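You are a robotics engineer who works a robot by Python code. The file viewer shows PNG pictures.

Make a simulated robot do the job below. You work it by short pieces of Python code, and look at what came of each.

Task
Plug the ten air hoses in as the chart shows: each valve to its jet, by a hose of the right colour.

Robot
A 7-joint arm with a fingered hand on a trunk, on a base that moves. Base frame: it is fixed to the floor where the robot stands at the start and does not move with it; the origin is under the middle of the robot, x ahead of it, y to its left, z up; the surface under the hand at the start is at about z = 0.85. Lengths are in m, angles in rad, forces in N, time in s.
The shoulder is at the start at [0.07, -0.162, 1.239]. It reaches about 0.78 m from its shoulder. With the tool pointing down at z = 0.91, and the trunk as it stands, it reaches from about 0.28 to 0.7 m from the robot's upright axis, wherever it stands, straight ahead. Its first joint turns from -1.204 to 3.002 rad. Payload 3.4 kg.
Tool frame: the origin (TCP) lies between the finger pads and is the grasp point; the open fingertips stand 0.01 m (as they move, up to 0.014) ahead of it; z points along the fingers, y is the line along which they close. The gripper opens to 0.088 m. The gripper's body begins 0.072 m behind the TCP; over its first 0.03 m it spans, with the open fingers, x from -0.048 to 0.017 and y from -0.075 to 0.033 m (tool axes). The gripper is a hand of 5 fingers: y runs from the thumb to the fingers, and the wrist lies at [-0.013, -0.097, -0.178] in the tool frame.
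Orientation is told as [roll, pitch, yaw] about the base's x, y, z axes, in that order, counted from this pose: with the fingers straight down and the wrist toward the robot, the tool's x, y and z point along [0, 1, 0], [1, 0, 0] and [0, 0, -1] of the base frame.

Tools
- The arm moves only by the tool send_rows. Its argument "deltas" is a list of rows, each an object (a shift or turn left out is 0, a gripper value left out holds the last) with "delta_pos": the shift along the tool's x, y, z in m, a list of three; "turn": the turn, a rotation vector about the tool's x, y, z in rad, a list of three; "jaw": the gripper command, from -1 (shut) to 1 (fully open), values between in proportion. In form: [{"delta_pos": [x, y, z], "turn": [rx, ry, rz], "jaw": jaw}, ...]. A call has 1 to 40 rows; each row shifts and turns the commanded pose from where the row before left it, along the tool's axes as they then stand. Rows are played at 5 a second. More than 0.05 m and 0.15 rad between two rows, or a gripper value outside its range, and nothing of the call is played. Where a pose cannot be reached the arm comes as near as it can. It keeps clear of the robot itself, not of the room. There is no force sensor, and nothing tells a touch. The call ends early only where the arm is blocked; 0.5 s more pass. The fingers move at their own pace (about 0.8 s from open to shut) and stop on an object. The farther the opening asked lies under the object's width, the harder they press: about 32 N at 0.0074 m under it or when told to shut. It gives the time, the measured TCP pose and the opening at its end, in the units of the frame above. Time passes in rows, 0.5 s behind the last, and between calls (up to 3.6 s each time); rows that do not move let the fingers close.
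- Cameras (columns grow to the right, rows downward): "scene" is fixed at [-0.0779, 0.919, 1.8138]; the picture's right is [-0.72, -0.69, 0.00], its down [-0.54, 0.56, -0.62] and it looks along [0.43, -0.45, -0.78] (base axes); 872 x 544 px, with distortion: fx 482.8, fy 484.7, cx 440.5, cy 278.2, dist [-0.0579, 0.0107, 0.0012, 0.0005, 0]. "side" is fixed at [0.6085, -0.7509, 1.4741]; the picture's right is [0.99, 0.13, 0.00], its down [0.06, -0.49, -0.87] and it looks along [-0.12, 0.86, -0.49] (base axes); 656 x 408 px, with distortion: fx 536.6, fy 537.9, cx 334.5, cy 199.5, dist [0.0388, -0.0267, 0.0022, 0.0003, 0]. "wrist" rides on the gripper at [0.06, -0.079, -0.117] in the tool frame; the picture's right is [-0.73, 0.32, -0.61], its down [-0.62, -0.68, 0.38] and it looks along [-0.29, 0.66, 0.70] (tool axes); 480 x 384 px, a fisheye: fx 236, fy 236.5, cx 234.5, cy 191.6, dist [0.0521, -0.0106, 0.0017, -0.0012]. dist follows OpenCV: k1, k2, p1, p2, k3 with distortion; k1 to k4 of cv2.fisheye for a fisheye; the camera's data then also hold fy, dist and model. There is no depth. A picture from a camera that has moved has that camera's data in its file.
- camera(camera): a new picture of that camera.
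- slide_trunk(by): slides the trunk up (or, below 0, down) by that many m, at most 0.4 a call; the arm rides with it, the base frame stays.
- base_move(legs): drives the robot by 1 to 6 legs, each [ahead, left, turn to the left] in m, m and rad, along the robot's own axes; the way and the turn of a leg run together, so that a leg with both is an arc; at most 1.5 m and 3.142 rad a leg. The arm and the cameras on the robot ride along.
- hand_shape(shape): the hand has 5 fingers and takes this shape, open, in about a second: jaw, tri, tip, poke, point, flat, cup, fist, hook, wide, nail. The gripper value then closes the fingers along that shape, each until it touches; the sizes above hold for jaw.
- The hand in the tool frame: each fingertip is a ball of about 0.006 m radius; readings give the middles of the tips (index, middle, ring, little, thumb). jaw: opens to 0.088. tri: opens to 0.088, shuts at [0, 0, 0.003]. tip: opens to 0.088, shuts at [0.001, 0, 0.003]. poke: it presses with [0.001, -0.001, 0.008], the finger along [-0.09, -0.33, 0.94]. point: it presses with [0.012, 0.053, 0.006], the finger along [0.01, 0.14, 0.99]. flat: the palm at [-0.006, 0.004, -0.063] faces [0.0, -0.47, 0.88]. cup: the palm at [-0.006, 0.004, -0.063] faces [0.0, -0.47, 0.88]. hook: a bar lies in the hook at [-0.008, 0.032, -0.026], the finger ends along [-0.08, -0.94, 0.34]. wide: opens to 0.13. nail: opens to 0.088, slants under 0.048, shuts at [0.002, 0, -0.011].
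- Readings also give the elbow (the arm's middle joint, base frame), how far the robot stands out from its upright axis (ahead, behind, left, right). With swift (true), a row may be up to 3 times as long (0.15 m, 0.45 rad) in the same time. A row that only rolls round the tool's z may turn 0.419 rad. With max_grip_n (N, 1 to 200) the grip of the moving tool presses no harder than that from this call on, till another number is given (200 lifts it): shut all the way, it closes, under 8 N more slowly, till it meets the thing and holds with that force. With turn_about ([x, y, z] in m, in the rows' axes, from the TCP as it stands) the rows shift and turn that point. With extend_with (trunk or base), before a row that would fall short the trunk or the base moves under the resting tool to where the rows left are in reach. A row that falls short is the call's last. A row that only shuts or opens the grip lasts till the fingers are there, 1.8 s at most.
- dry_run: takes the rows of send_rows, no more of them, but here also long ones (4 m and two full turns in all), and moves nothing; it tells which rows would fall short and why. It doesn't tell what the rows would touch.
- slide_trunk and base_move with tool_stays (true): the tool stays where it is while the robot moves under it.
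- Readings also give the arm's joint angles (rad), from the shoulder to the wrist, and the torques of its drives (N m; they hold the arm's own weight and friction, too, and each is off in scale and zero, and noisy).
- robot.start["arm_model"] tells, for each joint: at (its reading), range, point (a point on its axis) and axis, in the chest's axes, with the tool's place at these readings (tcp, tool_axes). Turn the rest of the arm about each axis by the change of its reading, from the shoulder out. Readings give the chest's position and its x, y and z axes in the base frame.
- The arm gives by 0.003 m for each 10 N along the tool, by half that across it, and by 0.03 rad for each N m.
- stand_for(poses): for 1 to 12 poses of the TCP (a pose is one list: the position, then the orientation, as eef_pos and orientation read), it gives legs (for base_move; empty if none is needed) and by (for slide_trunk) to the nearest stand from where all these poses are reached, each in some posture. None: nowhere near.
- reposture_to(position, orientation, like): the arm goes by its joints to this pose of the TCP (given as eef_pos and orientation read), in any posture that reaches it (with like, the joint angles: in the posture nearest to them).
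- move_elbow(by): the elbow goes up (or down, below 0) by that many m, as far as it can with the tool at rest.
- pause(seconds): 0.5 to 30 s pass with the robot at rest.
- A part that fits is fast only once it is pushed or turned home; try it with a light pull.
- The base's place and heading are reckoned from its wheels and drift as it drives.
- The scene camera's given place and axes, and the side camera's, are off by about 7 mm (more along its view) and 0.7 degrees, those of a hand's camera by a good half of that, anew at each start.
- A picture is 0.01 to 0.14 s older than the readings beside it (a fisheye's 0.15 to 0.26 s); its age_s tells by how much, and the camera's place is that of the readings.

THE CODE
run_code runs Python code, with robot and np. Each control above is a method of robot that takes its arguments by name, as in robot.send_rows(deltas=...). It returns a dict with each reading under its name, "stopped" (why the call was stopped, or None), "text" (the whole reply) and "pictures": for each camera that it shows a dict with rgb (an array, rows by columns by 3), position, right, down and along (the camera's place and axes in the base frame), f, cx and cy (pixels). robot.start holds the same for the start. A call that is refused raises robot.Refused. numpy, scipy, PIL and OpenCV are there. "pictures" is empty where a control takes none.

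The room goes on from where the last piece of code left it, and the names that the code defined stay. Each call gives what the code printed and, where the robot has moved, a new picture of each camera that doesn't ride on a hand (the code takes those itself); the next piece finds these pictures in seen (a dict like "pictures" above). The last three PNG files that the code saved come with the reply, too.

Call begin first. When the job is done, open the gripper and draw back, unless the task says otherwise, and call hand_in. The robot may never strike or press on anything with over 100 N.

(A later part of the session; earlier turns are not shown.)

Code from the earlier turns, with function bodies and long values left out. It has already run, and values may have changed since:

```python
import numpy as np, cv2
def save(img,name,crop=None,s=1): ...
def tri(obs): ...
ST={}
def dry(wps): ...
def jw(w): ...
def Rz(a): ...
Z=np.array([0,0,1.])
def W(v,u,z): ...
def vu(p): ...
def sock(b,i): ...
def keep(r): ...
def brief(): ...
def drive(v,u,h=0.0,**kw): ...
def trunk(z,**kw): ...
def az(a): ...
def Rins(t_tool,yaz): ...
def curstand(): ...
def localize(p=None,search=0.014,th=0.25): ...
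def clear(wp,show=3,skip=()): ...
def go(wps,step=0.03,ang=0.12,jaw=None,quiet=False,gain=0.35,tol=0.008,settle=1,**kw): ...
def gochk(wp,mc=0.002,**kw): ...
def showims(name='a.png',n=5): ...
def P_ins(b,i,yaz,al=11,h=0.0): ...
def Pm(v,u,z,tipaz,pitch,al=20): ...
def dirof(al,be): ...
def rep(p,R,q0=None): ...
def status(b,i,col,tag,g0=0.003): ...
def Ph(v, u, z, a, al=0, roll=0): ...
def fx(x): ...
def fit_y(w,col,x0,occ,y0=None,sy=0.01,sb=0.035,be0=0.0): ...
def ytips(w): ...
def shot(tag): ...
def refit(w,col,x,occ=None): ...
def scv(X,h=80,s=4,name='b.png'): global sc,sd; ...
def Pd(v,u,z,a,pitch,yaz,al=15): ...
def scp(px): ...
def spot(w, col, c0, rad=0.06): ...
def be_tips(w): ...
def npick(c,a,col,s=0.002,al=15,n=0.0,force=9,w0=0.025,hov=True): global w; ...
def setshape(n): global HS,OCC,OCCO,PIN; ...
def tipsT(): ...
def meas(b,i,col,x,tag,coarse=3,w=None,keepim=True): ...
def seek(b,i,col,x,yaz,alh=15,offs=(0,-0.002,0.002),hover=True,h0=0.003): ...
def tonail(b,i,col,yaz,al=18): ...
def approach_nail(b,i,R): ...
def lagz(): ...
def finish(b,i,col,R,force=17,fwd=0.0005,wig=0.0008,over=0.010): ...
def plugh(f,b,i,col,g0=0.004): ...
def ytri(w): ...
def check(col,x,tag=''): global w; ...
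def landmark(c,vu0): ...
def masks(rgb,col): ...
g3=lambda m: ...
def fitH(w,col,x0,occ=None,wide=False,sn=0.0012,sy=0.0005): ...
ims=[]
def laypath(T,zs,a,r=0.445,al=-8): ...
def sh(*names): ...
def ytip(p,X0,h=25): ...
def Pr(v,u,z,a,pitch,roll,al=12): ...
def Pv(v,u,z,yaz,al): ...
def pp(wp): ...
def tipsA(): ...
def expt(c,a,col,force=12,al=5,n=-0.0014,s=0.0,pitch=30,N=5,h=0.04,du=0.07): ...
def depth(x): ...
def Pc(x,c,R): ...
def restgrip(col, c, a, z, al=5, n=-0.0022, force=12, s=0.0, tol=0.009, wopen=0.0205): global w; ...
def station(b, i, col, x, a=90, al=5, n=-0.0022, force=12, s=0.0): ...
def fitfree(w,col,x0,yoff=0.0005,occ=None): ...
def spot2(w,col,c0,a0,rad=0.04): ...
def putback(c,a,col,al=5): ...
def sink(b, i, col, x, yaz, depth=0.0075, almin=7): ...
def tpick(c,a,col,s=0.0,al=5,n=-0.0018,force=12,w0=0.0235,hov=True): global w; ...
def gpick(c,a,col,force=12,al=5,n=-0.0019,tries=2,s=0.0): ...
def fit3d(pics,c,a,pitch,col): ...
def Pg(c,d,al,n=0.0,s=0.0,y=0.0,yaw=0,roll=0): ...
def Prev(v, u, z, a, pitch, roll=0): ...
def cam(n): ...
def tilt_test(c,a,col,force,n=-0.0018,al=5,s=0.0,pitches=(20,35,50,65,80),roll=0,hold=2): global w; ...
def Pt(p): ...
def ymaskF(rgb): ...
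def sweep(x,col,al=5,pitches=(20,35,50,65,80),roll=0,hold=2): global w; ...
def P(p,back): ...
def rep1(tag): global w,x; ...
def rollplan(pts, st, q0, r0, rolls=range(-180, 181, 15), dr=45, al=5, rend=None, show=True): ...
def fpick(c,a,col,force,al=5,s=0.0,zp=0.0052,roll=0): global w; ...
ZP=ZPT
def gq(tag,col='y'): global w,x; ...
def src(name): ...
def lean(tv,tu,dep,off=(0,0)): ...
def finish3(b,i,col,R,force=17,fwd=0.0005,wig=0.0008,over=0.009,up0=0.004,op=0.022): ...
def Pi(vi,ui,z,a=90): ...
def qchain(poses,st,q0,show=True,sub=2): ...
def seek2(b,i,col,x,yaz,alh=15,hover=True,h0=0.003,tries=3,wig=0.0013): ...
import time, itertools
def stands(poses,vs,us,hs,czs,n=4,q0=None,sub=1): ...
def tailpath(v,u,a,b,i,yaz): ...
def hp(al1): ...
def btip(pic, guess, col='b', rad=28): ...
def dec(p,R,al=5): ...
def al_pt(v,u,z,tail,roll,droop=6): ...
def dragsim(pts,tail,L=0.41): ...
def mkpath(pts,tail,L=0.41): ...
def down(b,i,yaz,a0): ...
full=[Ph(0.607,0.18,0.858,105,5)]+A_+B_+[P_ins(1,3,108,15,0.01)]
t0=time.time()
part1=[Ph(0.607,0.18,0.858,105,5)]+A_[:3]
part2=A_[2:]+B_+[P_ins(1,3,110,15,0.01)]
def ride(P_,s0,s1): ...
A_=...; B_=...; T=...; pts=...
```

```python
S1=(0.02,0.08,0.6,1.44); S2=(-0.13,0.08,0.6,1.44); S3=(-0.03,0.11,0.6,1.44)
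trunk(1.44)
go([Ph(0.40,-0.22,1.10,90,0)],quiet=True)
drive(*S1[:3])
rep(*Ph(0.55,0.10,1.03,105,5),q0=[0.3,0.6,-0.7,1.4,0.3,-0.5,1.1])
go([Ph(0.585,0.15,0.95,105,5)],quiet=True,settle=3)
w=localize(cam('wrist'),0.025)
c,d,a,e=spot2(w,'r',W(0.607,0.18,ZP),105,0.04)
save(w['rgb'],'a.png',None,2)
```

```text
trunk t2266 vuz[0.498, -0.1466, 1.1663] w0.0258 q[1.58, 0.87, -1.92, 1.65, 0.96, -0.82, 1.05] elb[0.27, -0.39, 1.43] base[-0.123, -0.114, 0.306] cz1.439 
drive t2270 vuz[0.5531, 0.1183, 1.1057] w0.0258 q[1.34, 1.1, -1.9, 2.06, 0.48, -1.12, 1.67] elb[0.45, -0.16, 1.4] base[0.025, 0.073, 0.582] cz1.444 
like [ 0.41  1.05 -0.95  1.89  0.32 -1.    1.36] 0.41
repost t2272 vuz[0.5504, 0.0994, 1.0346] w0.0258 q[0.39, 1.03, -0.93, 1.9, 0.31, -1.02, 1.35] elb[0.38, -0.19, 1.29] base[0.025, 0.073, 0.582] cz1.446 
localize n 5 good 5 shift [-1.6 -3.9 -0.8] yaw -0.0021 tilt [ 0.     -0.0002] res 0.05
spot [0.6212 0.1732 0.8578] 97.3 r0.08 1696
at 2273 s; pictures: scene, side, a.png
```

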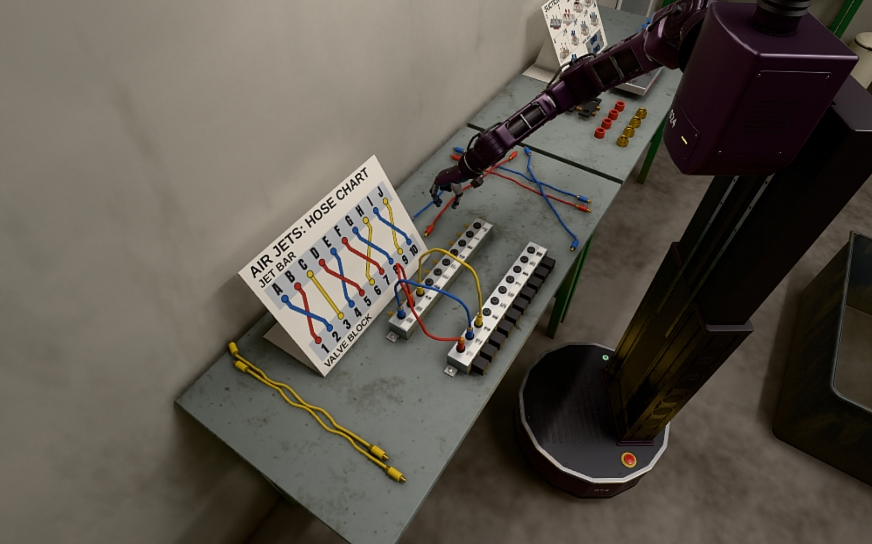

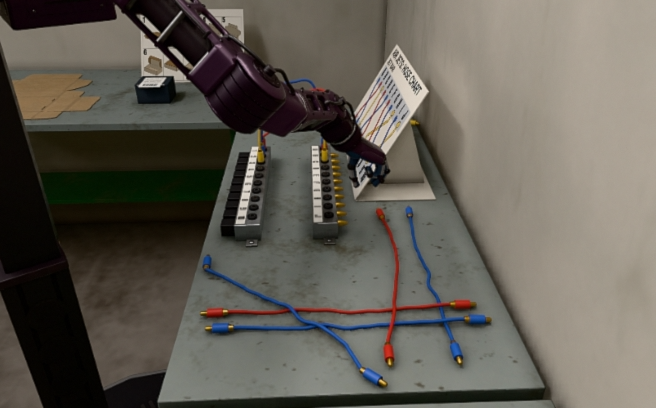

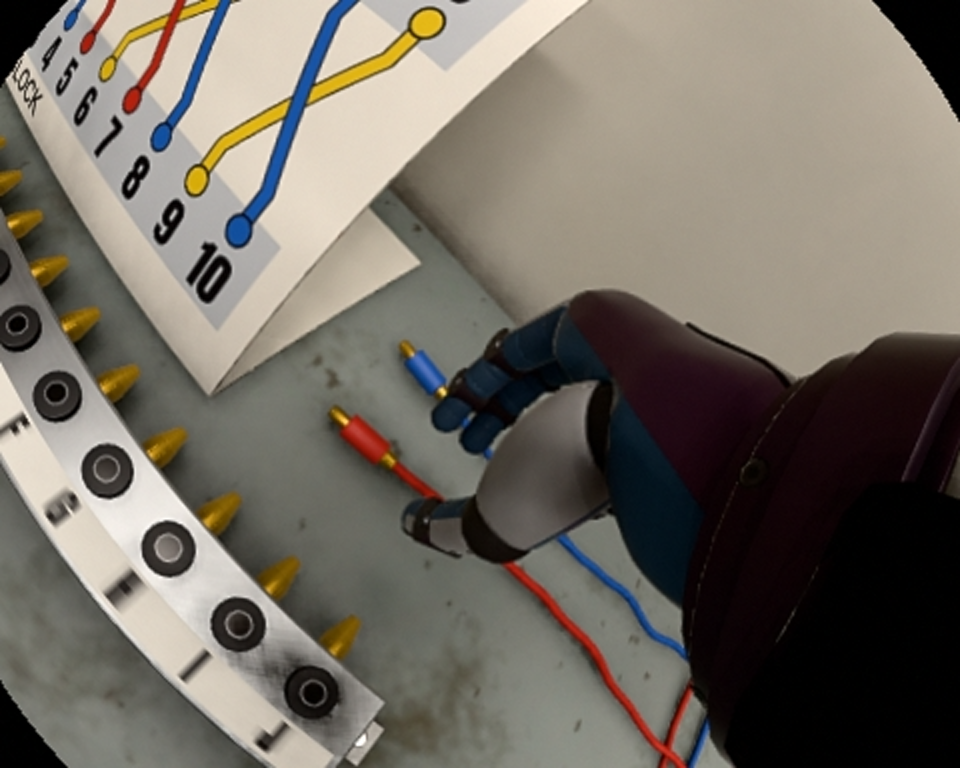

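```python
ims.clear()
pts=[(0.61,0.16,0.93,0),(0.58,0.135,1.03,10),(0.53,0.08,1.13,20)]
A_,T=mkpath(pts,(0.59,-0.25)); p1=A_+[Pr(0.51,0.06,1.195,116,-60,25,5)]
print(dry([Ph(0.621,0.173,0.86,97,5)]+p1)[:120])
x=gpick(c,a,'r')
gochk(p1,mc=None,step=0.025,ang=0.09,quiet=True,settle=2); x=check('r',x,'high')
assert ST['he']<0.22
drive(*S2[:3]); x=check('r',x,'driven')
assert ST['he']<0.22
gochk([Pr(0.34,0.14,1.195,122,-61,33,5),Pr(0.335,0.225,1.19,114,-60,42,5)],mc=None,step=0.02,ang=0.09,quiet=True,settle=3); x=check('r',x,'dragged')
showims('a.png'); print(brief())
```

```text
every row is in reach
fingertips at the last pose, as now bent (base frame): [[0.505, 0.154, 1.205], [0.51, 0.15, 1.192]
plug [0.6213 0.173  0.8578] 97.0 res 0.084 moved [ 0.  -0.2  0. ]
   down [ 1.1 -1.5 -1.7] [ 4.9 -1.9] r0.09
   down [ 0.5 -0.1 -0.1] [ 4.8 -2. ] r0.10
   down [ 0.4 -0.2  0.1] [ 4.7 -2. ] r0.10
   down [ 0.4 -0.1  0. ] [ 4.7 -2.1] r0.10
   shut [-0.4 -1.5 -0.6] [ 5.  -2.3] r0.10 tips y -2.3 0.013
   lifted [-0.8 -1.6 -1.1] [ 7.5 -1.5] r0.08 ty -2.0 w 0.0093
   depth [ 1.3  1.7 -0.5] [[6.9, 8.5, 4.2], [-7.4, 9.3, 2.7], [-0.4, -12.8, 1.4]]
   high [-0.9 -1.3 -0.9] [12.1  0.5] r0.11 ty -2.0 w 0.0094
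drive t2291 vuz[0.3594, 0.0728, 1.1956] w0.0094 q[-0.73, 0.98, 0.28, 2.09, -0.12, 0.06, 2.18] elb[0.09, -0.28, 1.3] base[-0.132, 0.079, 0.6] cz1.445 
   driven [-0.8 -1.2 -0.9] [11.3  0.5] r0.15 ty -2.0 w 0.0094
   dragged [-0.6 -1.3 -0.9] [ 9.  -0.3] r0.11 ty -2.0 w 0.0094
t2295 vuz[0.3328, 0.2216, 1.1914] w0.0094 q[-0.27, 0.32, -0.17, 2.2, -0.54, -0.44, 1.87] elb[0.02, -0.12, 1.15] base[-0.132, 0.079, 0.6] cz1.444
at 2295 s; pictures: scene, side, a.png
```

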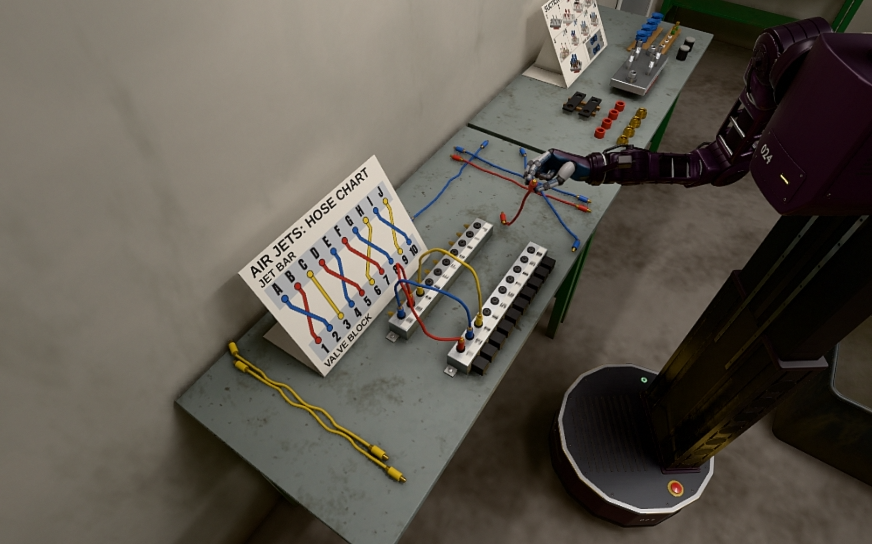

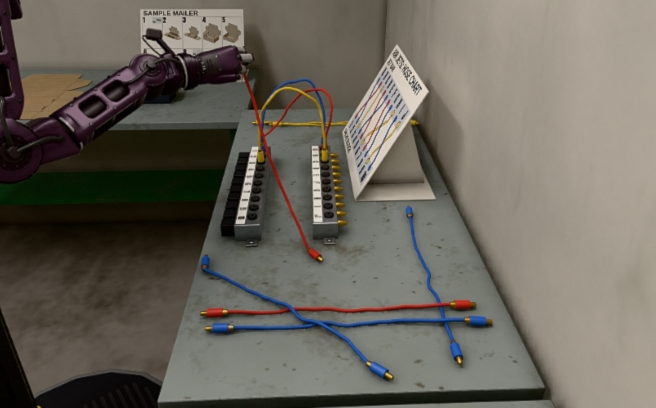

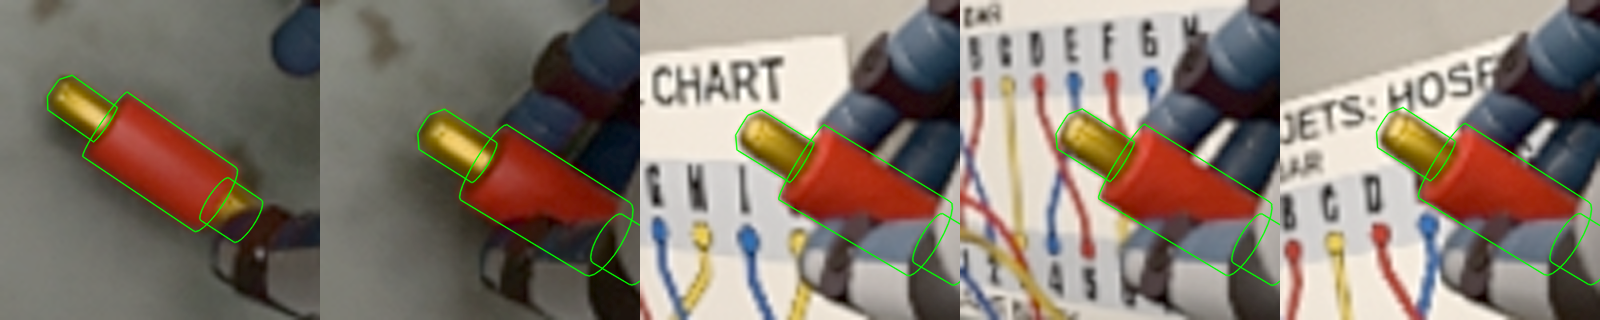

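```python
ims.clear()
sc=cam('scene'); sd=cam('side'); g=W(0.478,0.025,0.858)
X,e=tri([(sc,btip(sc,g,'r',14)),(sd,btip(sd,g,'r',14))]); print(vu(X).round(3),e)
wp=[Pr(0.325,0.15,1.225,128,-66,30,5),Pr(0.305,0.10,1.24,140,-72,20,5),Pr(0.325,0.15,1.225,128,-68,30,5),Pr(0.335,0.225,1.19,114,-60,42,5)]
gochk(wp,mc=None,step=0.02,ang=0.09,quiet=True,settle=3); x=check('r',x,'dragged')
sc=cam('scene'); sd=cam('side'); g=W(0.45,0.035,0.858)
X,e=tri([(sc,btip(sc,g,'r',14)),(sd,btip(sd,g,'r',14))]); print(vu(X).round(3),e)
showims('a.png'); print(brief())
```

```text
[0.471 0.025 0.863] [array([0.7, 0.4]), array([ 1.1, -0.4])]
   dragged [-1.  -1.4 -0.9] [ 8.2 -0.3] r0.11 ty -2.1 w 0.0094
[0.422 0.007 0.853] [array([0., 0.]), array([ 0., -0.])]
t2300 vuz[0.3323, 0.2225, 1.1925] w0.0094 q[-0.27, 0.32, -0.17, 2.2, -0.52, -0.45, 1.87] elb[0.03, -0.12, 1.15] base[-0.132, 0.079, 0.6] cz1.444
at 2301 s; pictures: scene, side, a.png
```

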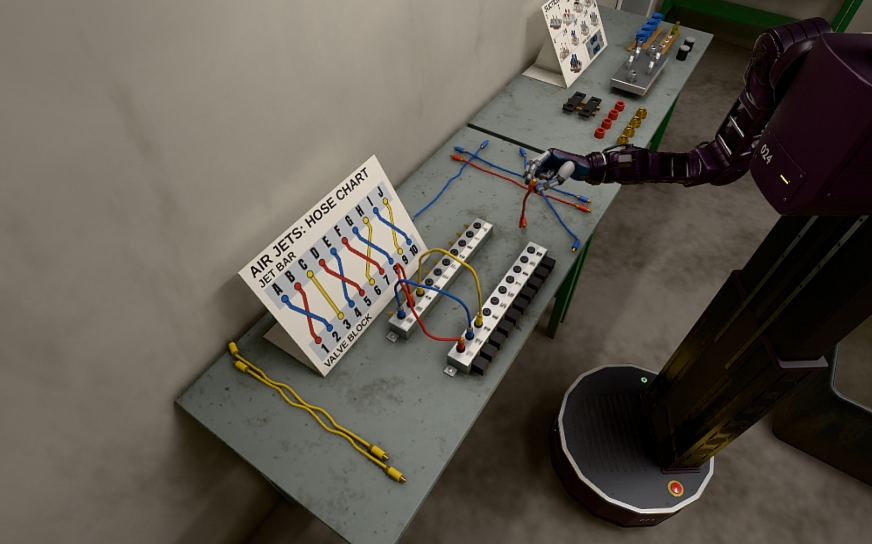

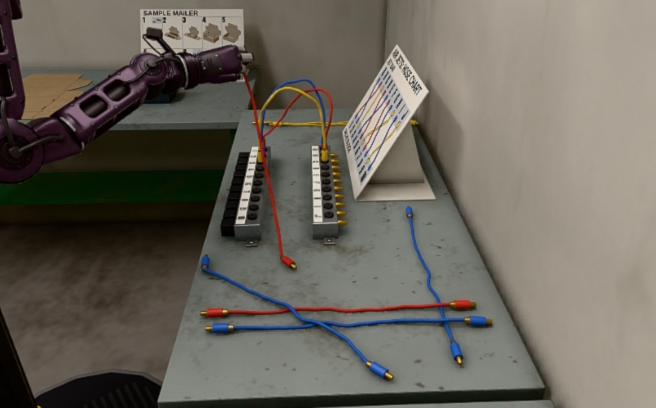

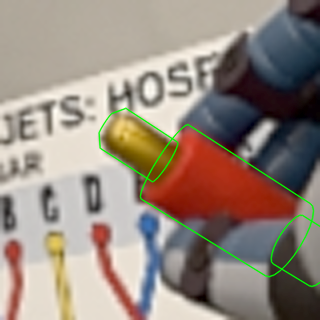

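```python
ims.clear()
code=open('/workdir/runs/start0/lib60.py').read().replace("if e[2]<-0.0022 or","if e[2]<-0.0018 or").replace("if e[2]<-0.002 and ST['he']<0.22","if e[2]<-0.0016 and ST['he']<0.22")
open('/workdir/runs/start0/lib62.py','w').write(code); exec(code)
YA=104
B_=[Pr(0.45,0.285,1.185,92,-55,45,5),Pr(0.455,0.275,1.125,90,-20,65,5),Pr(0.475,0.282,1.06,92,20,85,5),Pr(0.492,0.30,1.012,100,55,85,5),Pr(0.503,0.324,0.972,YA+20,78,68,5)]
clear(B_+[P_ins(1,3,YA,15,0.01)],4)
qchain([ride((ST['p'],ST['R']),curstand(),S3)]+B_+[P_ins(1,3,YA,15,0.01)],S3,ST['r']['joint angles'])
drive(*S3[:3])
t=dry(B_+[P_ins(1,3,YA,15,0.01)]); print(t[:200]); assert t.startswith('every')
go(B_,step=0.025,ang=0.1,quiet=True,settle=2)
x=check('r',x,'pitched'); ok=False
if ST['he']<0.22 and x[3]>np.radians(-8):
    ok,x=seek2(1,3,'r',x,YA,alh=15)
    print(ok)
    if ok: d,x=sink(1,3,'r',x,YA,almin=13)
showims('a.png'); print(brief())
```

```text
clear [('valve', 9, 'cam', '32/32'), ('plug1_2', 11, 'idip', '32/32'), ('vsock', 13, 'cam', '25/32'), ('jsock', 20, 'thip', '32/32')]
[-0.03  0.11  0.6   1.44] [0.31, 0.45, 0.39, 0.23, 0.5, 0.75, 0.66] [-0.3  0.4 -0.2  2.2 -0.5 -0.5  1.9] [ 0.5  0.3 -1.2  0.7 -1.9 -0.6  1.4]
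drive t2302 vuz[0.4342, 0.2521, 1.1918] w0.0094 q[-0.27, 0.32, -0.17, 2.2, -0.52, -0.45, 1.87] elb[0.13, -0.09, 1.15] base[-0.027, 0.111, 0.594] cz1.445 
every row is in reach
fingertips at the last pose, as now bent (base frame): [[0.434, 0.435, 0.913], [0.437, 0.437, 0.927], [0.394, 0.404, 0.955], [0.392, 0.402, 0.966], [0.443, 0.415, 0.92]]
   pitched [-1.7 -1.1 -1.1] [ 9.1 -0.6] r0.13 ty -1.9 w 0.0094
   hover [-2.  -1.5 -1. ] [11.5 -0.4] r0.12 ray 1.3 side -2.3 z 11.2 tilt [-3. -1.] 81 [ 1.5 -0.1 -0.2]
   servo [-1.8 -1.5 -0.9] [10.2 -0.3] r0.10 ray 0.5 side -0.6 z 3.6 tilt [-5. -1.] 86 [ 2.   0.5 -0.1]
   tap [-2.5 -1.3 -1. ] [15.6 -0. ] r0.10 ray 1.8 side -0.6 z -2.4 tilt [1. 0.] 77 [ 0.7  0.7 -0.8]
      F [-2. -1. -2.]
True
   sunk [-4.9 -1.1 -1.2] [18.  -1.6] r0.08 tip [ 0.   0.6 -4.9] F [ 0.  1. -8.] lag [-2.2  1.2  1.8]
t2319 vuz[0.5002, 0.3477, 0.9119] w0.0092 q[0.46, 0.16, -1.06, 0.53, -2.21, -0.59, 1.58] elb[0.26, 0.08, 1.17] base[-0.026, 0.111, 0.594] cz1.445
at 2319 s; pictures: scene, side, a.png
```

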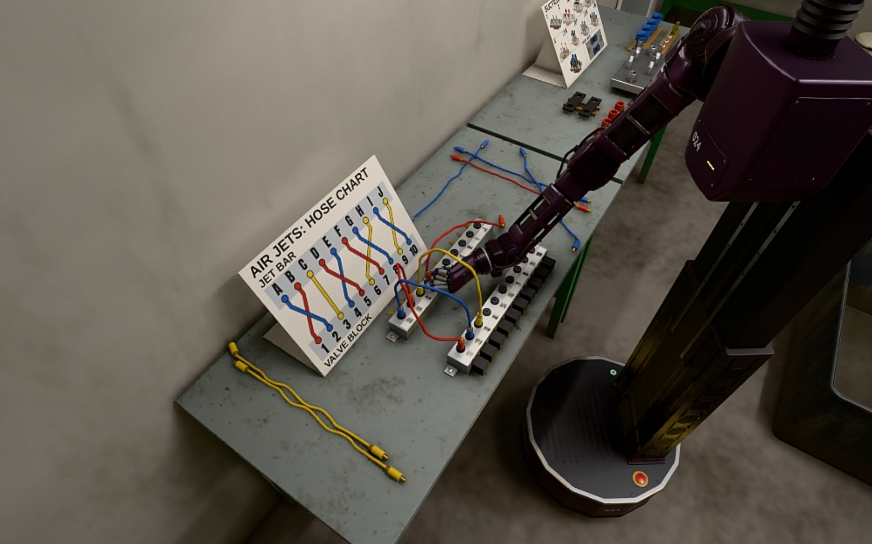

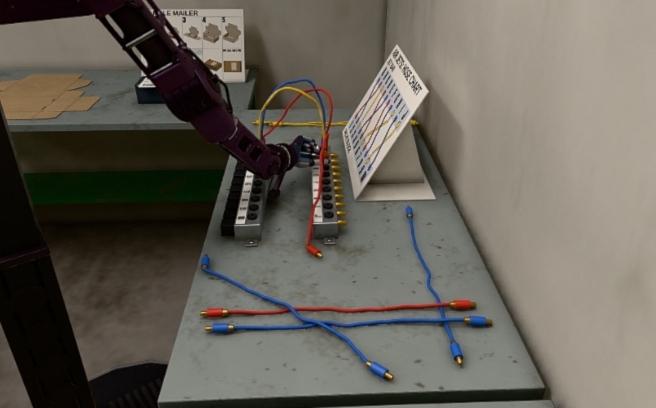

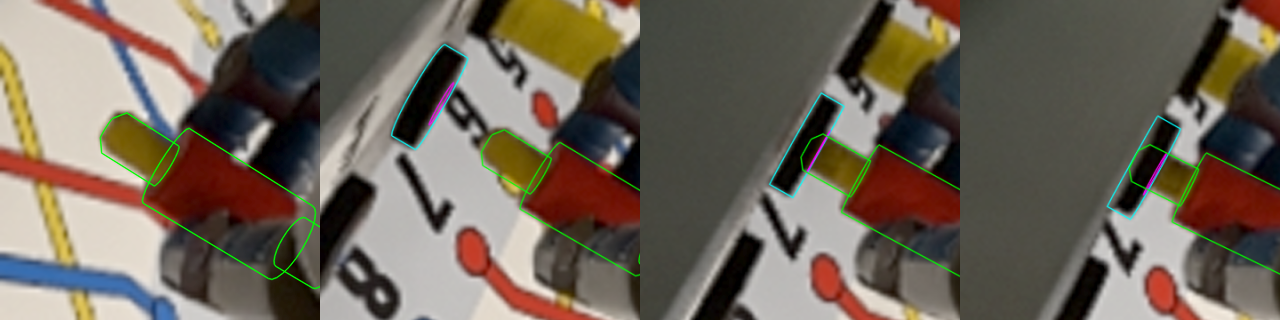

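```python
code=open('/workdir/runs/start0/lib58.py').read().replace("go([(p-0.02*zh+0.002*Z,R),(p,R,)+(0.006,)][:1]+[(p,R)],step=0.008,quiet=True,settle=3)","go([(p-0.003*zh,R)],step=0.005,quiet=True,settle=3)")+'''
def home3(b,i,col,yaz,al=18,back=0.025,op=0.022):
    keep(robot.send_rows(deltas=[{'jaw':jw(v)} for v in (0.013,0.017,op)]+[{}]))
    R=Rins(dirof(np.radians(al),0),yaz); ST['tau0']=np.array(ST['r']['joint torques'])
    ok=finish3(b,i,col,R,force=18,fwd=0.001,op=op)
    zh=R[:,2]*[1,1,0]; zh/=np.linalg.norm(zh)
    go([(ST['p']-0.008*zh+0.003*Z,R),(ST['p']-back*zh+0.012*Z,R)],step=0.008,quiet=True,settle=3); g=status(b,i,col,'free',0.0)[0]
    return ok and g<0.0012
'''
open('/workdir/runs/start0/lib63.py','w').write(code); exec(code)
ims.clear()
print(home3(1,3,'r',106))
showims('a.png'); print(brief())
```

```text
open t2322.2 gap 6.6 r0.20 brass 112 rel [ 3.2 -2.5  1.7] F [-0. -1.  0.] [[6.7, 17.3, 4.5], [-0.3, -18.8, 3.0]] 86
   push lag 5.1 t2327.4 gap 0.2 r0.15 brass 0 rel [-0.5 -2.6  1. ] F [ 1. -2. -8.] [[5.1, 7.1, 3.8], [-5.0, -14.5, 2.0]] 64
   pull lag -2.2 t2329.6 gap -0.1 r0.15 brass 3 rel [ 3.2 -1.7  2.4] F [ 1. -2.  6.] [[6.0, 7.0, 3.6], [-0.8, -15.1, 1.9]] 86
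   free t2333.6 gap -0.2 r0.14 brass 7 rel [ 5.5  0.2 30.4] F [-2.  0.  1.] [[6.6, 17.5, 3.9], [-0.1, -18.2, 2.6]] 87
True
t2334 vuz[0.4759, 0.336, 0.9247] w0.0222 q[0.29, 0.28, -0.87, 0.93, -2.16, -0.39, 1.35] elb[0.24, 0.02, 1.16] base[-0.025, 0.112, 0.594] cz1.445
at 2334 s; pictures: scene, side, a.png
```

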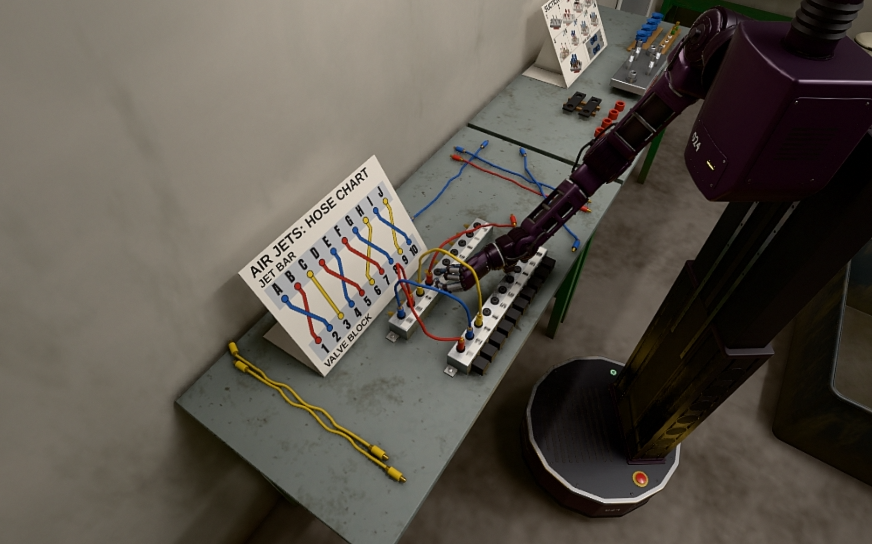

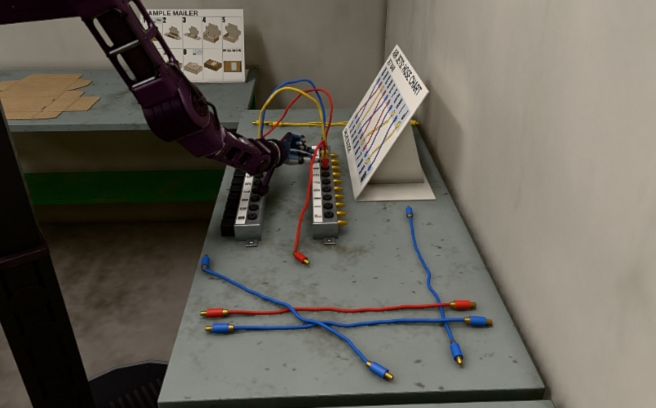

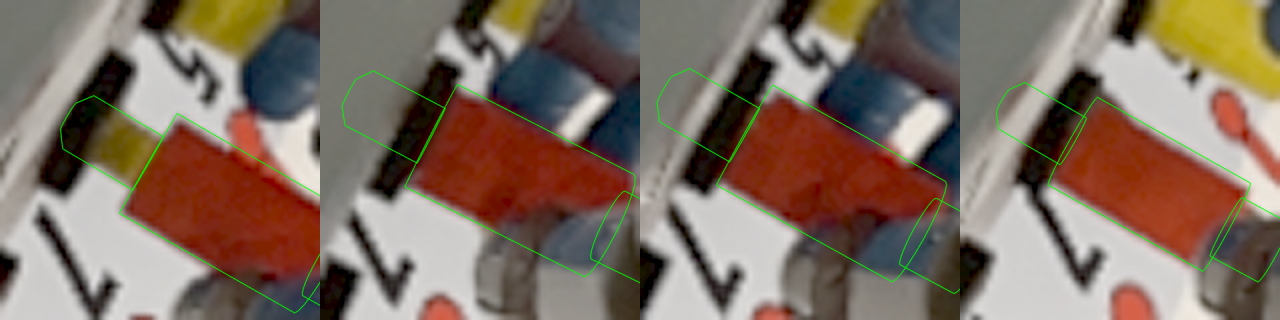

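```python
wp=[(ST['p']-0.03*az(30)+0.02*Z,ST['R']),Pv(0.41,0.25,1.0,108,20),Pv(0.41,0.18,1.08,115,25)]
gochk(wp,quiet=True,settle=2)
sc=cam('scene'); sd=cam('side'); g=W(0.445,0.015,0.858)
X,e=tri([(sc,btip(sc,g,'r',14)),(sd,btip(sd,g,'r',14))]); print(vu(X).round(3),e)
c,d,a,pt=fit3d([sc,sd],X,310,0,'r')
def tailpath(v,u,a,b,i,yaz):
    s=vu(sock(b,i))
    return [Ph(v,u,0.858,a,5),Pm(v,u+0.025,0.905,(a+275)/2,45,5),Pd(v-0.02,u+0.08,0.97,275,78,155,7),Pd((v+s[0])/2-0.02,(u+s[1])/2+0.03,0.99,275,85,128,7),Pv(s[0],s[1]-0.025,0.97,yaz+4,10),P_ins(b,i,yaz,13,0.01)]
o=stands(tailpath(*vu(c)[:2],a,0,4,106),[-0.05,0.0,0.03],[-0.04,0.05,0.15],[0.8,1.1,1.4],[1.36,1.44],q0=[0.3,1.2,-1.5,1.4,-1.1,0.8,0.7])
```

```text
clear [('vsock', 0, 'cam', '0/18'), ('valve', 3, 'cam', '0/18'), ('jet', 28, 'thip', '0/18')]
Traceback (most recent call last):
  File "code345", line 2, in <module>
    gochk(wp,quiet=True,settle=2)
    ~~~~~^^^^^^^^^^^^^^^^^^^^^^^^
Stop
at 2334 s; pictures: scene, side
```

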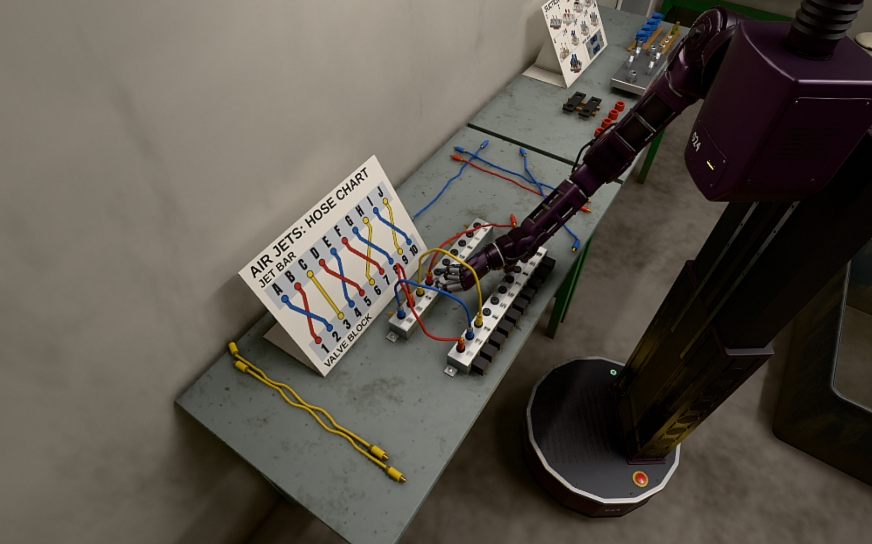

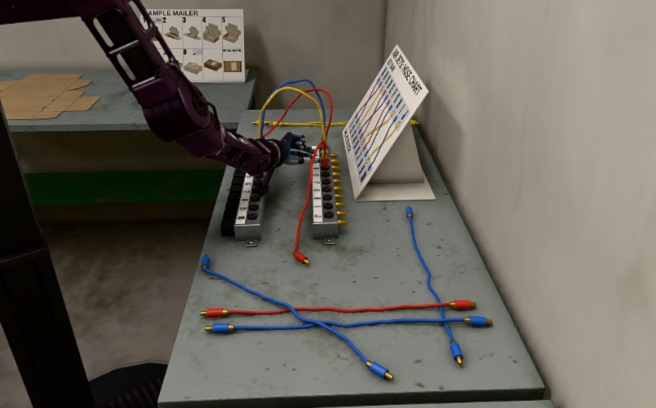

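```python
code=open('/workdir/runs/start0/lib63.py').read().replace("go([(ST['p']-0.008*zh+0.003*Z,R),(ST['p']-back*zh+0.012*Z,R)]","go([(ST['p']-0.008*zh+0.007*Z,R),(ST['p']-back*zh+0.022*Z,R)]")
open('/workdir/runs/start0/lib64.py','w').write(code); exec(code)
wp=[(ST['p']+0.02*Z,ST['R']),(ST['p']-0.03*az(40)+0.035*Z,ST['R']),Pv(0.41,0.25,1.0,108,20),Pv(0.41,0.18,1.08,115,25)]
gochk(wp,mc=-0.001,quiet=True,settle=2)
sc=cam('scene'); sd=cam('side'); g=W(0.445,0.015,0.858)
X,e=tri([(sc,btip(sc,g,'r',14)),(sd,btip(sd,g,'r',14))]); print(vu(X).round(3),e)
c,d,a,pt=fit3d([sc,sd],X,310,0,'r')
def tailpath(v,u,a,b,i,yaz):
    s=vu(sock(b,i))
    return [Ph(v,u,0.858,a,5),Pm(v,u+0.025,0.905,(a+275)/2,45,5),Pd(v-0.02,u+0.08,0.97,275,78,155,7),Pd((v+s[0])/2-0.02,(u+s[1])/2+0.03,0.99,275,85,128,7),Pv(s[0],s[1]-0.025,0.97,yaz+4,10),P_ins(b,i,yaz,13,0.01)]
o=stands(tailpath(*vu(c)[:2],a,0,4,106),[-0.05,0.0,0.03],[-0.04,0.05,0.15],[0.8,1.1,1.4],[1.36,1.44],q0=[0.3,1.2,-1.5,1.4,-1.1,0.8,0.7])
```

```text
[0.444 0.016 0.86 ] [array([0., 0.]), array([ 0., -0.])]
fit3d [0.4437 0.0168 0.8593] [310.2   3.3] r0.16
[ 0.03 -0.04  1.1   1.44] [0.36, 0.24, 0.6, 0.71, 0.47, 0.44] [ 0.8  0.8 -2.   1.1 -1.2  1.1  0.5] [-0.1  0.  -0.5  1.1  1.2  0.7 -2.4]
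[ 0.03 -0.04  1.4   1.44] [0.51, 0.22, 0.32, 0.5, 0.45, 0.53] [ 0.5  1.1 -1.7  1.1 -1.1  0.9  0.4] [-0.2  0.1 -0.3  1.3  1.3  0.8 -2.4]
[0.   0.05 1.1  1.36] [0.34, 0.19, 0.24, 0.32, 0.21, 0.27] [ 0.8  1.3 -1.9  1.5 -1.4  1.1  0.5] [-0.3  0.5 -0.7  1.8  1.7  0.9 -2.7]
[0.03 0.05 1.1  1.44] [0.46, 0.19, 0.34, 0.58, 0.56, 0.57] [ 0.6  1.  -1.8  1.2 -1.3  1.   0.4] [-0.3  0.2 -0.5  1.3  1.2  0.7 -2.3]
at 2337 s; pictures: scene, side
```

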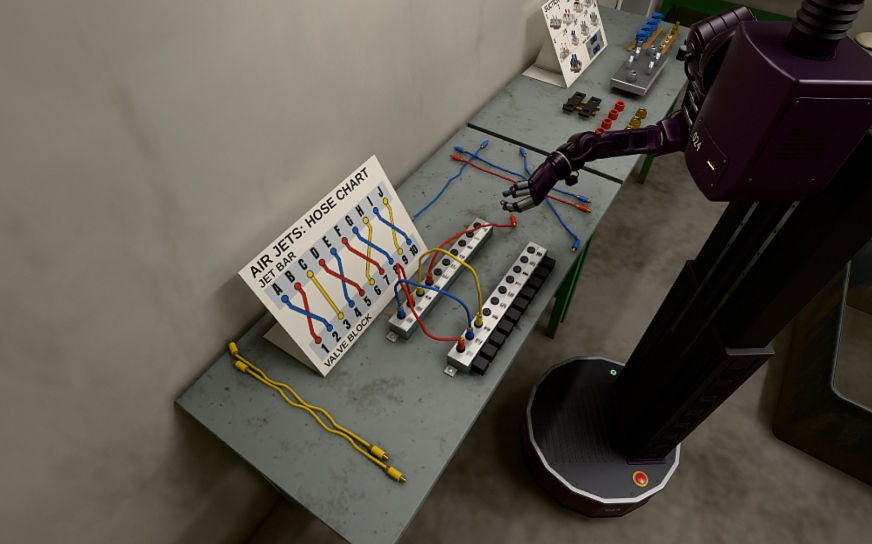

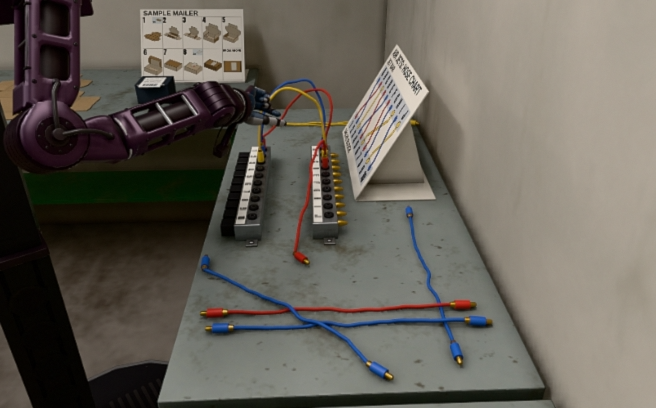

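```python
def tailpathV(v,u,a,i,yaz):
    s=vu(sock(0,i))
    return [Pm(v-0.003,u+0.025,0.905,(a+270)/2,42,5),Pd(v-0.025,u+0.085,0.97,265,70,155,7),Pd(0.372,(u+0.085+s[1]-0.04)/2,0.99,235,68,130,7),Pd(s[0],s[1]-0.035,0.98,205,71,yaz+6,7)]
TP=tailpathV(*vu(c)[:2],a,4,106); full=[Ph(*vu(c),a,5)]+TP+[P_ins(0,4,106,15,0.01)]
clear(full,4)
o=stands(full,[0.0,0.03],[-0.04,0.02,0.08],[0.9,1.1,1.3],[1.44],q0=[0.3,1.2,-1.5,1.4,-1.1,0.8,0.7])
st=o[0][1]
go([Pv(0.45,-0.02,1.10,110,35)],quiet=True)
drive(*st[:3])
rep(*Ph(0.44,0.03,1.02,a-10,5),q0=o[0][2])
go([Ph(0.44,0.04,0.93,a-5,5)],quiet=True,settle=3,jaw=jw(0.027))
w=localize(cam('wrist'),0.025)
c,d,a,e=spot2(w,'r',c,a,0.04)
save(w['rgb'],'a.png',None,2); print(brief())
```

```text
clear [('table', 17, 'thip', '0/37'), ('vsock', 20, 'thip', '37/37'), ('valve', 24, 'idip', '37/37'), ('coil', 29, 'ipip', '37/37')]
[ 0.03 -0.04  1.3   1.44] [0.46, 0.33, 0.55, 0.54, 0.31, 0.51] [ 0.6  1.  -1.8  1.1 -1.2  1.   0.4] [-0.1  0.3 -0.6  1.3  1.6  0.9 -2.5]
[0.03 0.02 1.1  1.44] [0.43, 0.3, 0.6, 0.53, 0.3, 0.54] [ 0.7  1.  -1.9  1.2 -1.3  1.   0.5] [-0.1  0.3 -0.8  1.3  1.5  0.9 -2.4]
[0.03 0.02 1.3  1.44] [0.54, 0.29, 0.38, 0.51, 0.36, 0.54] [ 0.4  1.1 -1.7  1.2 -1.2  0.9  0.4] [-0.3  0.3 -0.5  1.4  1.4  0.9 -2.4]
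[ 0.03 -0.04  1.1   1.44] [0.36, 0.32, 0.8, 0.56, 0.19, 0.19] [ 0.8  0.8 -2.   1.1 -1.2  1.1  0.5] [-0.1 -0.2 -0.   1.2  0.5  0.4 -2. ]
drive t2342 vuz[0.4761, 0.1593, 1.1034] w0.0222 q[-0.87, 0.7, 0.59, 1.96, -1.2, 0.67, 0.71] elb[0.36, -0.23, 1.28] base[0.027, -0.042, 1.288] cz1.445 
like [ 0.86  1.46 -1.76  1.73 -1.25  1.15  0.82] 0.26
repost t2345 vuz[0.4407, 0.0302, 1.0245] w0.0222 q[0.82, 1.47, -1.71, 1.76, -1.27, 1.14, 0.85] elb[0.51, -0.06, 1.4] base[0.027, -0.042, 1.288] cz1.444 
localize n 4 good 4 shift [-0.   3.8 -1.6] yaw 0.0092 tilt [-0.0008 -0.0005] res 0.06
spot [0.4457 0.0144 0.8578] 309.0 r0.08 1849
t2347 vuz[0.4368, 0.0427, 0.9329] w0.0257 q[0.69, 1.2, -1.74, 1.44, -1.26, 1.05, 0.69] elb[0.49, -0.01, 1.34] base[0.028, -0.043, 1.297] cz1.444
at 2347 s; pictures: scene, side, a.png
```

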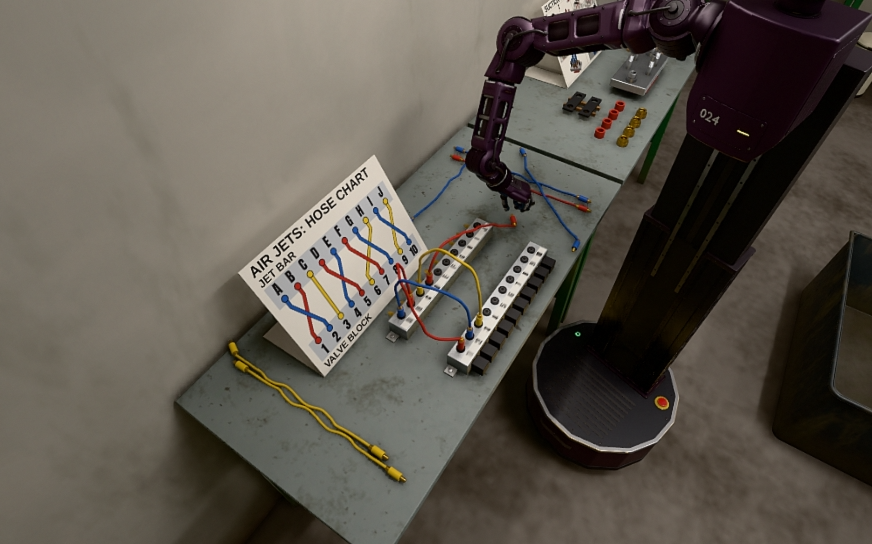

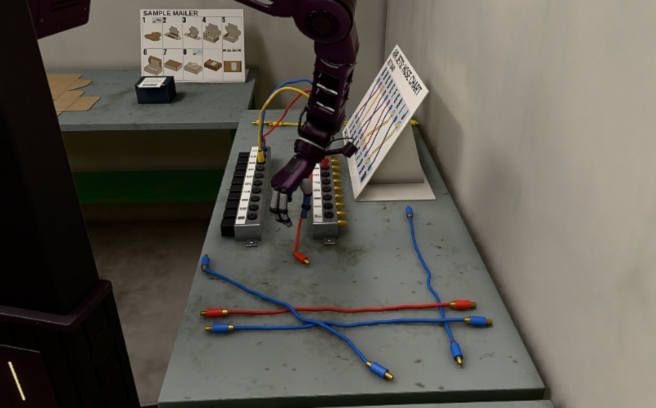

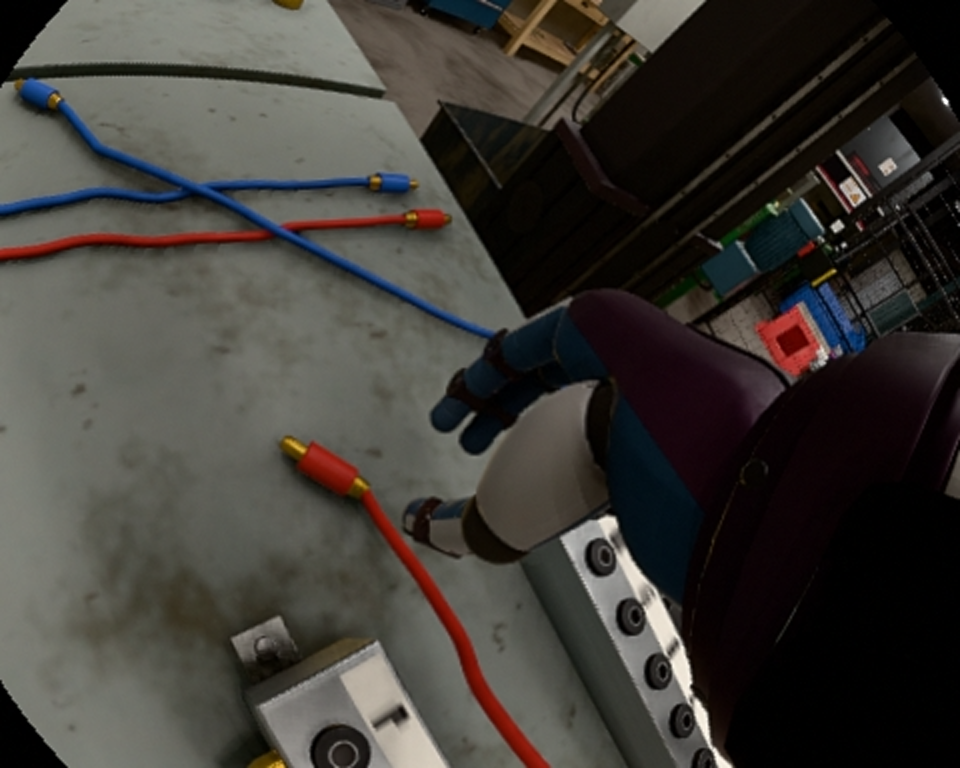

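```python
ims.clear()
t=dry([Ph(*vu(c),a,5)]+TP+[P_ins(0,4,106,15,0.01)]); print(t[:100]); assert t.startswith('every')
x=gpick(c,a,'r')
go(TP[:2],step=0.02,ang=0.09,quiet=True,settle=2); x=check('r',x,'p2')
assert ST['he']<0.22
go(TP[2:],step=0.02,ang=0.09,quiet=True,settle=2); x=check('r',x,'p4')
ok=False
if ST['he']<0.22 and x[3]>np.radians(-8):
    ok,x=seek2(0,4,'r',x,106,alh=15)
    print(ok)
    if ok: d,x=sink(0,4,'r',x,106,almin=12)
showims('a.png'); print(brief())
```

```text
every row is in reach
fingertips at the last pose, as now bent (base frame): [[0.277, 0.378, 0.911],
plug [0.4468 0.0158 0.8578] 309.0 res 0.064 moved [ 1.1  1.4 -0. ]
   down [-1.3 -0.9  1.4] [ 4.9 -1.1] r0.09
   down [-1.2 -0.2  1.1] [ 4.9 -1.2] r0.10
   down [-0.9 -1.   0.9] [ 5.  -1.1] r0.09
   down [ 0.3 -0.3  0.1] [ 5.  -1.4] r0.09
   shut [ 1.1 -1.5 -0.5] [ 4.9 -4.6] r0.09 tips y -2.3 0.0103
   lifted [ 0.9 -2.4 -0.9] [ 8.3 -2.4] r0.07 ty -1.8 w 0.0081
   depth [1.3 3.3 0.8] [[7.8, 9.2, 3.6], [-7.0, 10.1, 3.4], [-0.2, -13.2, 1.9]]
   p2 [ 0.3 -1.7 -1. ] [ 7.1 -1.8] r0.10 ty -2.5 w 0.0094
   p4 [-0.1 -1.  -1. ] [ 8.8 -1.6] r0.11 ty -2.5 w 0.0094
   hover [-0.  -0.6 -1. ] [ 7.2 -2. ] r0.12 ray -1.2 side -1.4 z 10.5 tilt [-7. -3.] 83 [-0.6 -0.9 -0.7]
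   servo [-0.1 -0.8 -1. ] [ 7.7 -1.6] r0.12 ray 1.0 side -0.4 z 4.3 tilt [-7. -2.] 78 [ 1.3  0.2 -0.3]
   tap [-0.3 -0.7 -1.1] [ 8.2 -2.5] r0.12 ray 1.5 side -0.0 z -0.6 tilt [-6. -3.] 72 [1.8 0.1 0. ]
   slide [-0.9 -0.5 -1.1] [ 8.9 -1.9] r0.13 ray 0.6 side -0.3 z -0.1 tilt [-5. -2.] 49 [1.  0.1 1.1]
   slide [-0.6 -0.5 -1.1] [ 7.6 -1.7] r0.14 ray 0.2 side -0.1 z -0.3 tilt [-7. -2.] 48 [1.  0.3 0.9]
      F [-1. -1. -9.]
   servo [ 4.2 -0.5 -0.7] [-10.1   0.4] r0.21 ray -6.6 side 5.0 z 2.5 tilt [-24.  -5.] 78 [0.9 0.5 0.2]
   servo [ 1.4 -0.7 -0.8] [ 1.8 -0.2] r0.16 ray 0.8 side -1.3 z 3.2 tilt [-13.  -2.] 71 [ 1.3  0.1 -0.2]
   servo [ 0.6 -0.8 -0.9] [ 4.7 -0.4] r0.14 ray 0.0 side -1.0 z 3.6 tilt [-10.  -2.] 72 [ 1.2  0.1 -0.1]
   tap [ 0.7 -1.  -0.9] [ 4.7 -0.9] r0.14 ray -0.2 side -0.5 z -1.4 tilt [-10.  -2.] 47 [1.9 0.1 1.3]
   slide [ 0.  -1.  -0.9] [ 7.2 -1.4] r0.14 ray 1.4 side -0.7 z -2.1 tilt [-7. -2.] 45 [1.1 0.8 0.7]
      F [-1. -1. -2.]
True
   sunk [-0.7 -1.  -1.1] [ 6.5 -2. ] r0.14 tip [-1.8 -1.7 -7.1] F [-1. -2. -7.] lag [-0.3  0.2  4.1]
t2383 vuz[0.3418, 0.3067, 0.9144] w0.0084 q[-0.04, 0.21, -0.64, 1.09, 1.45, 0.96, -2.33] elb[0.25, -0.02, 1.14] base[0.028, -0.043, 1.297] cz1.445
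at 2383 s; pictures: scene, side, a.png
```

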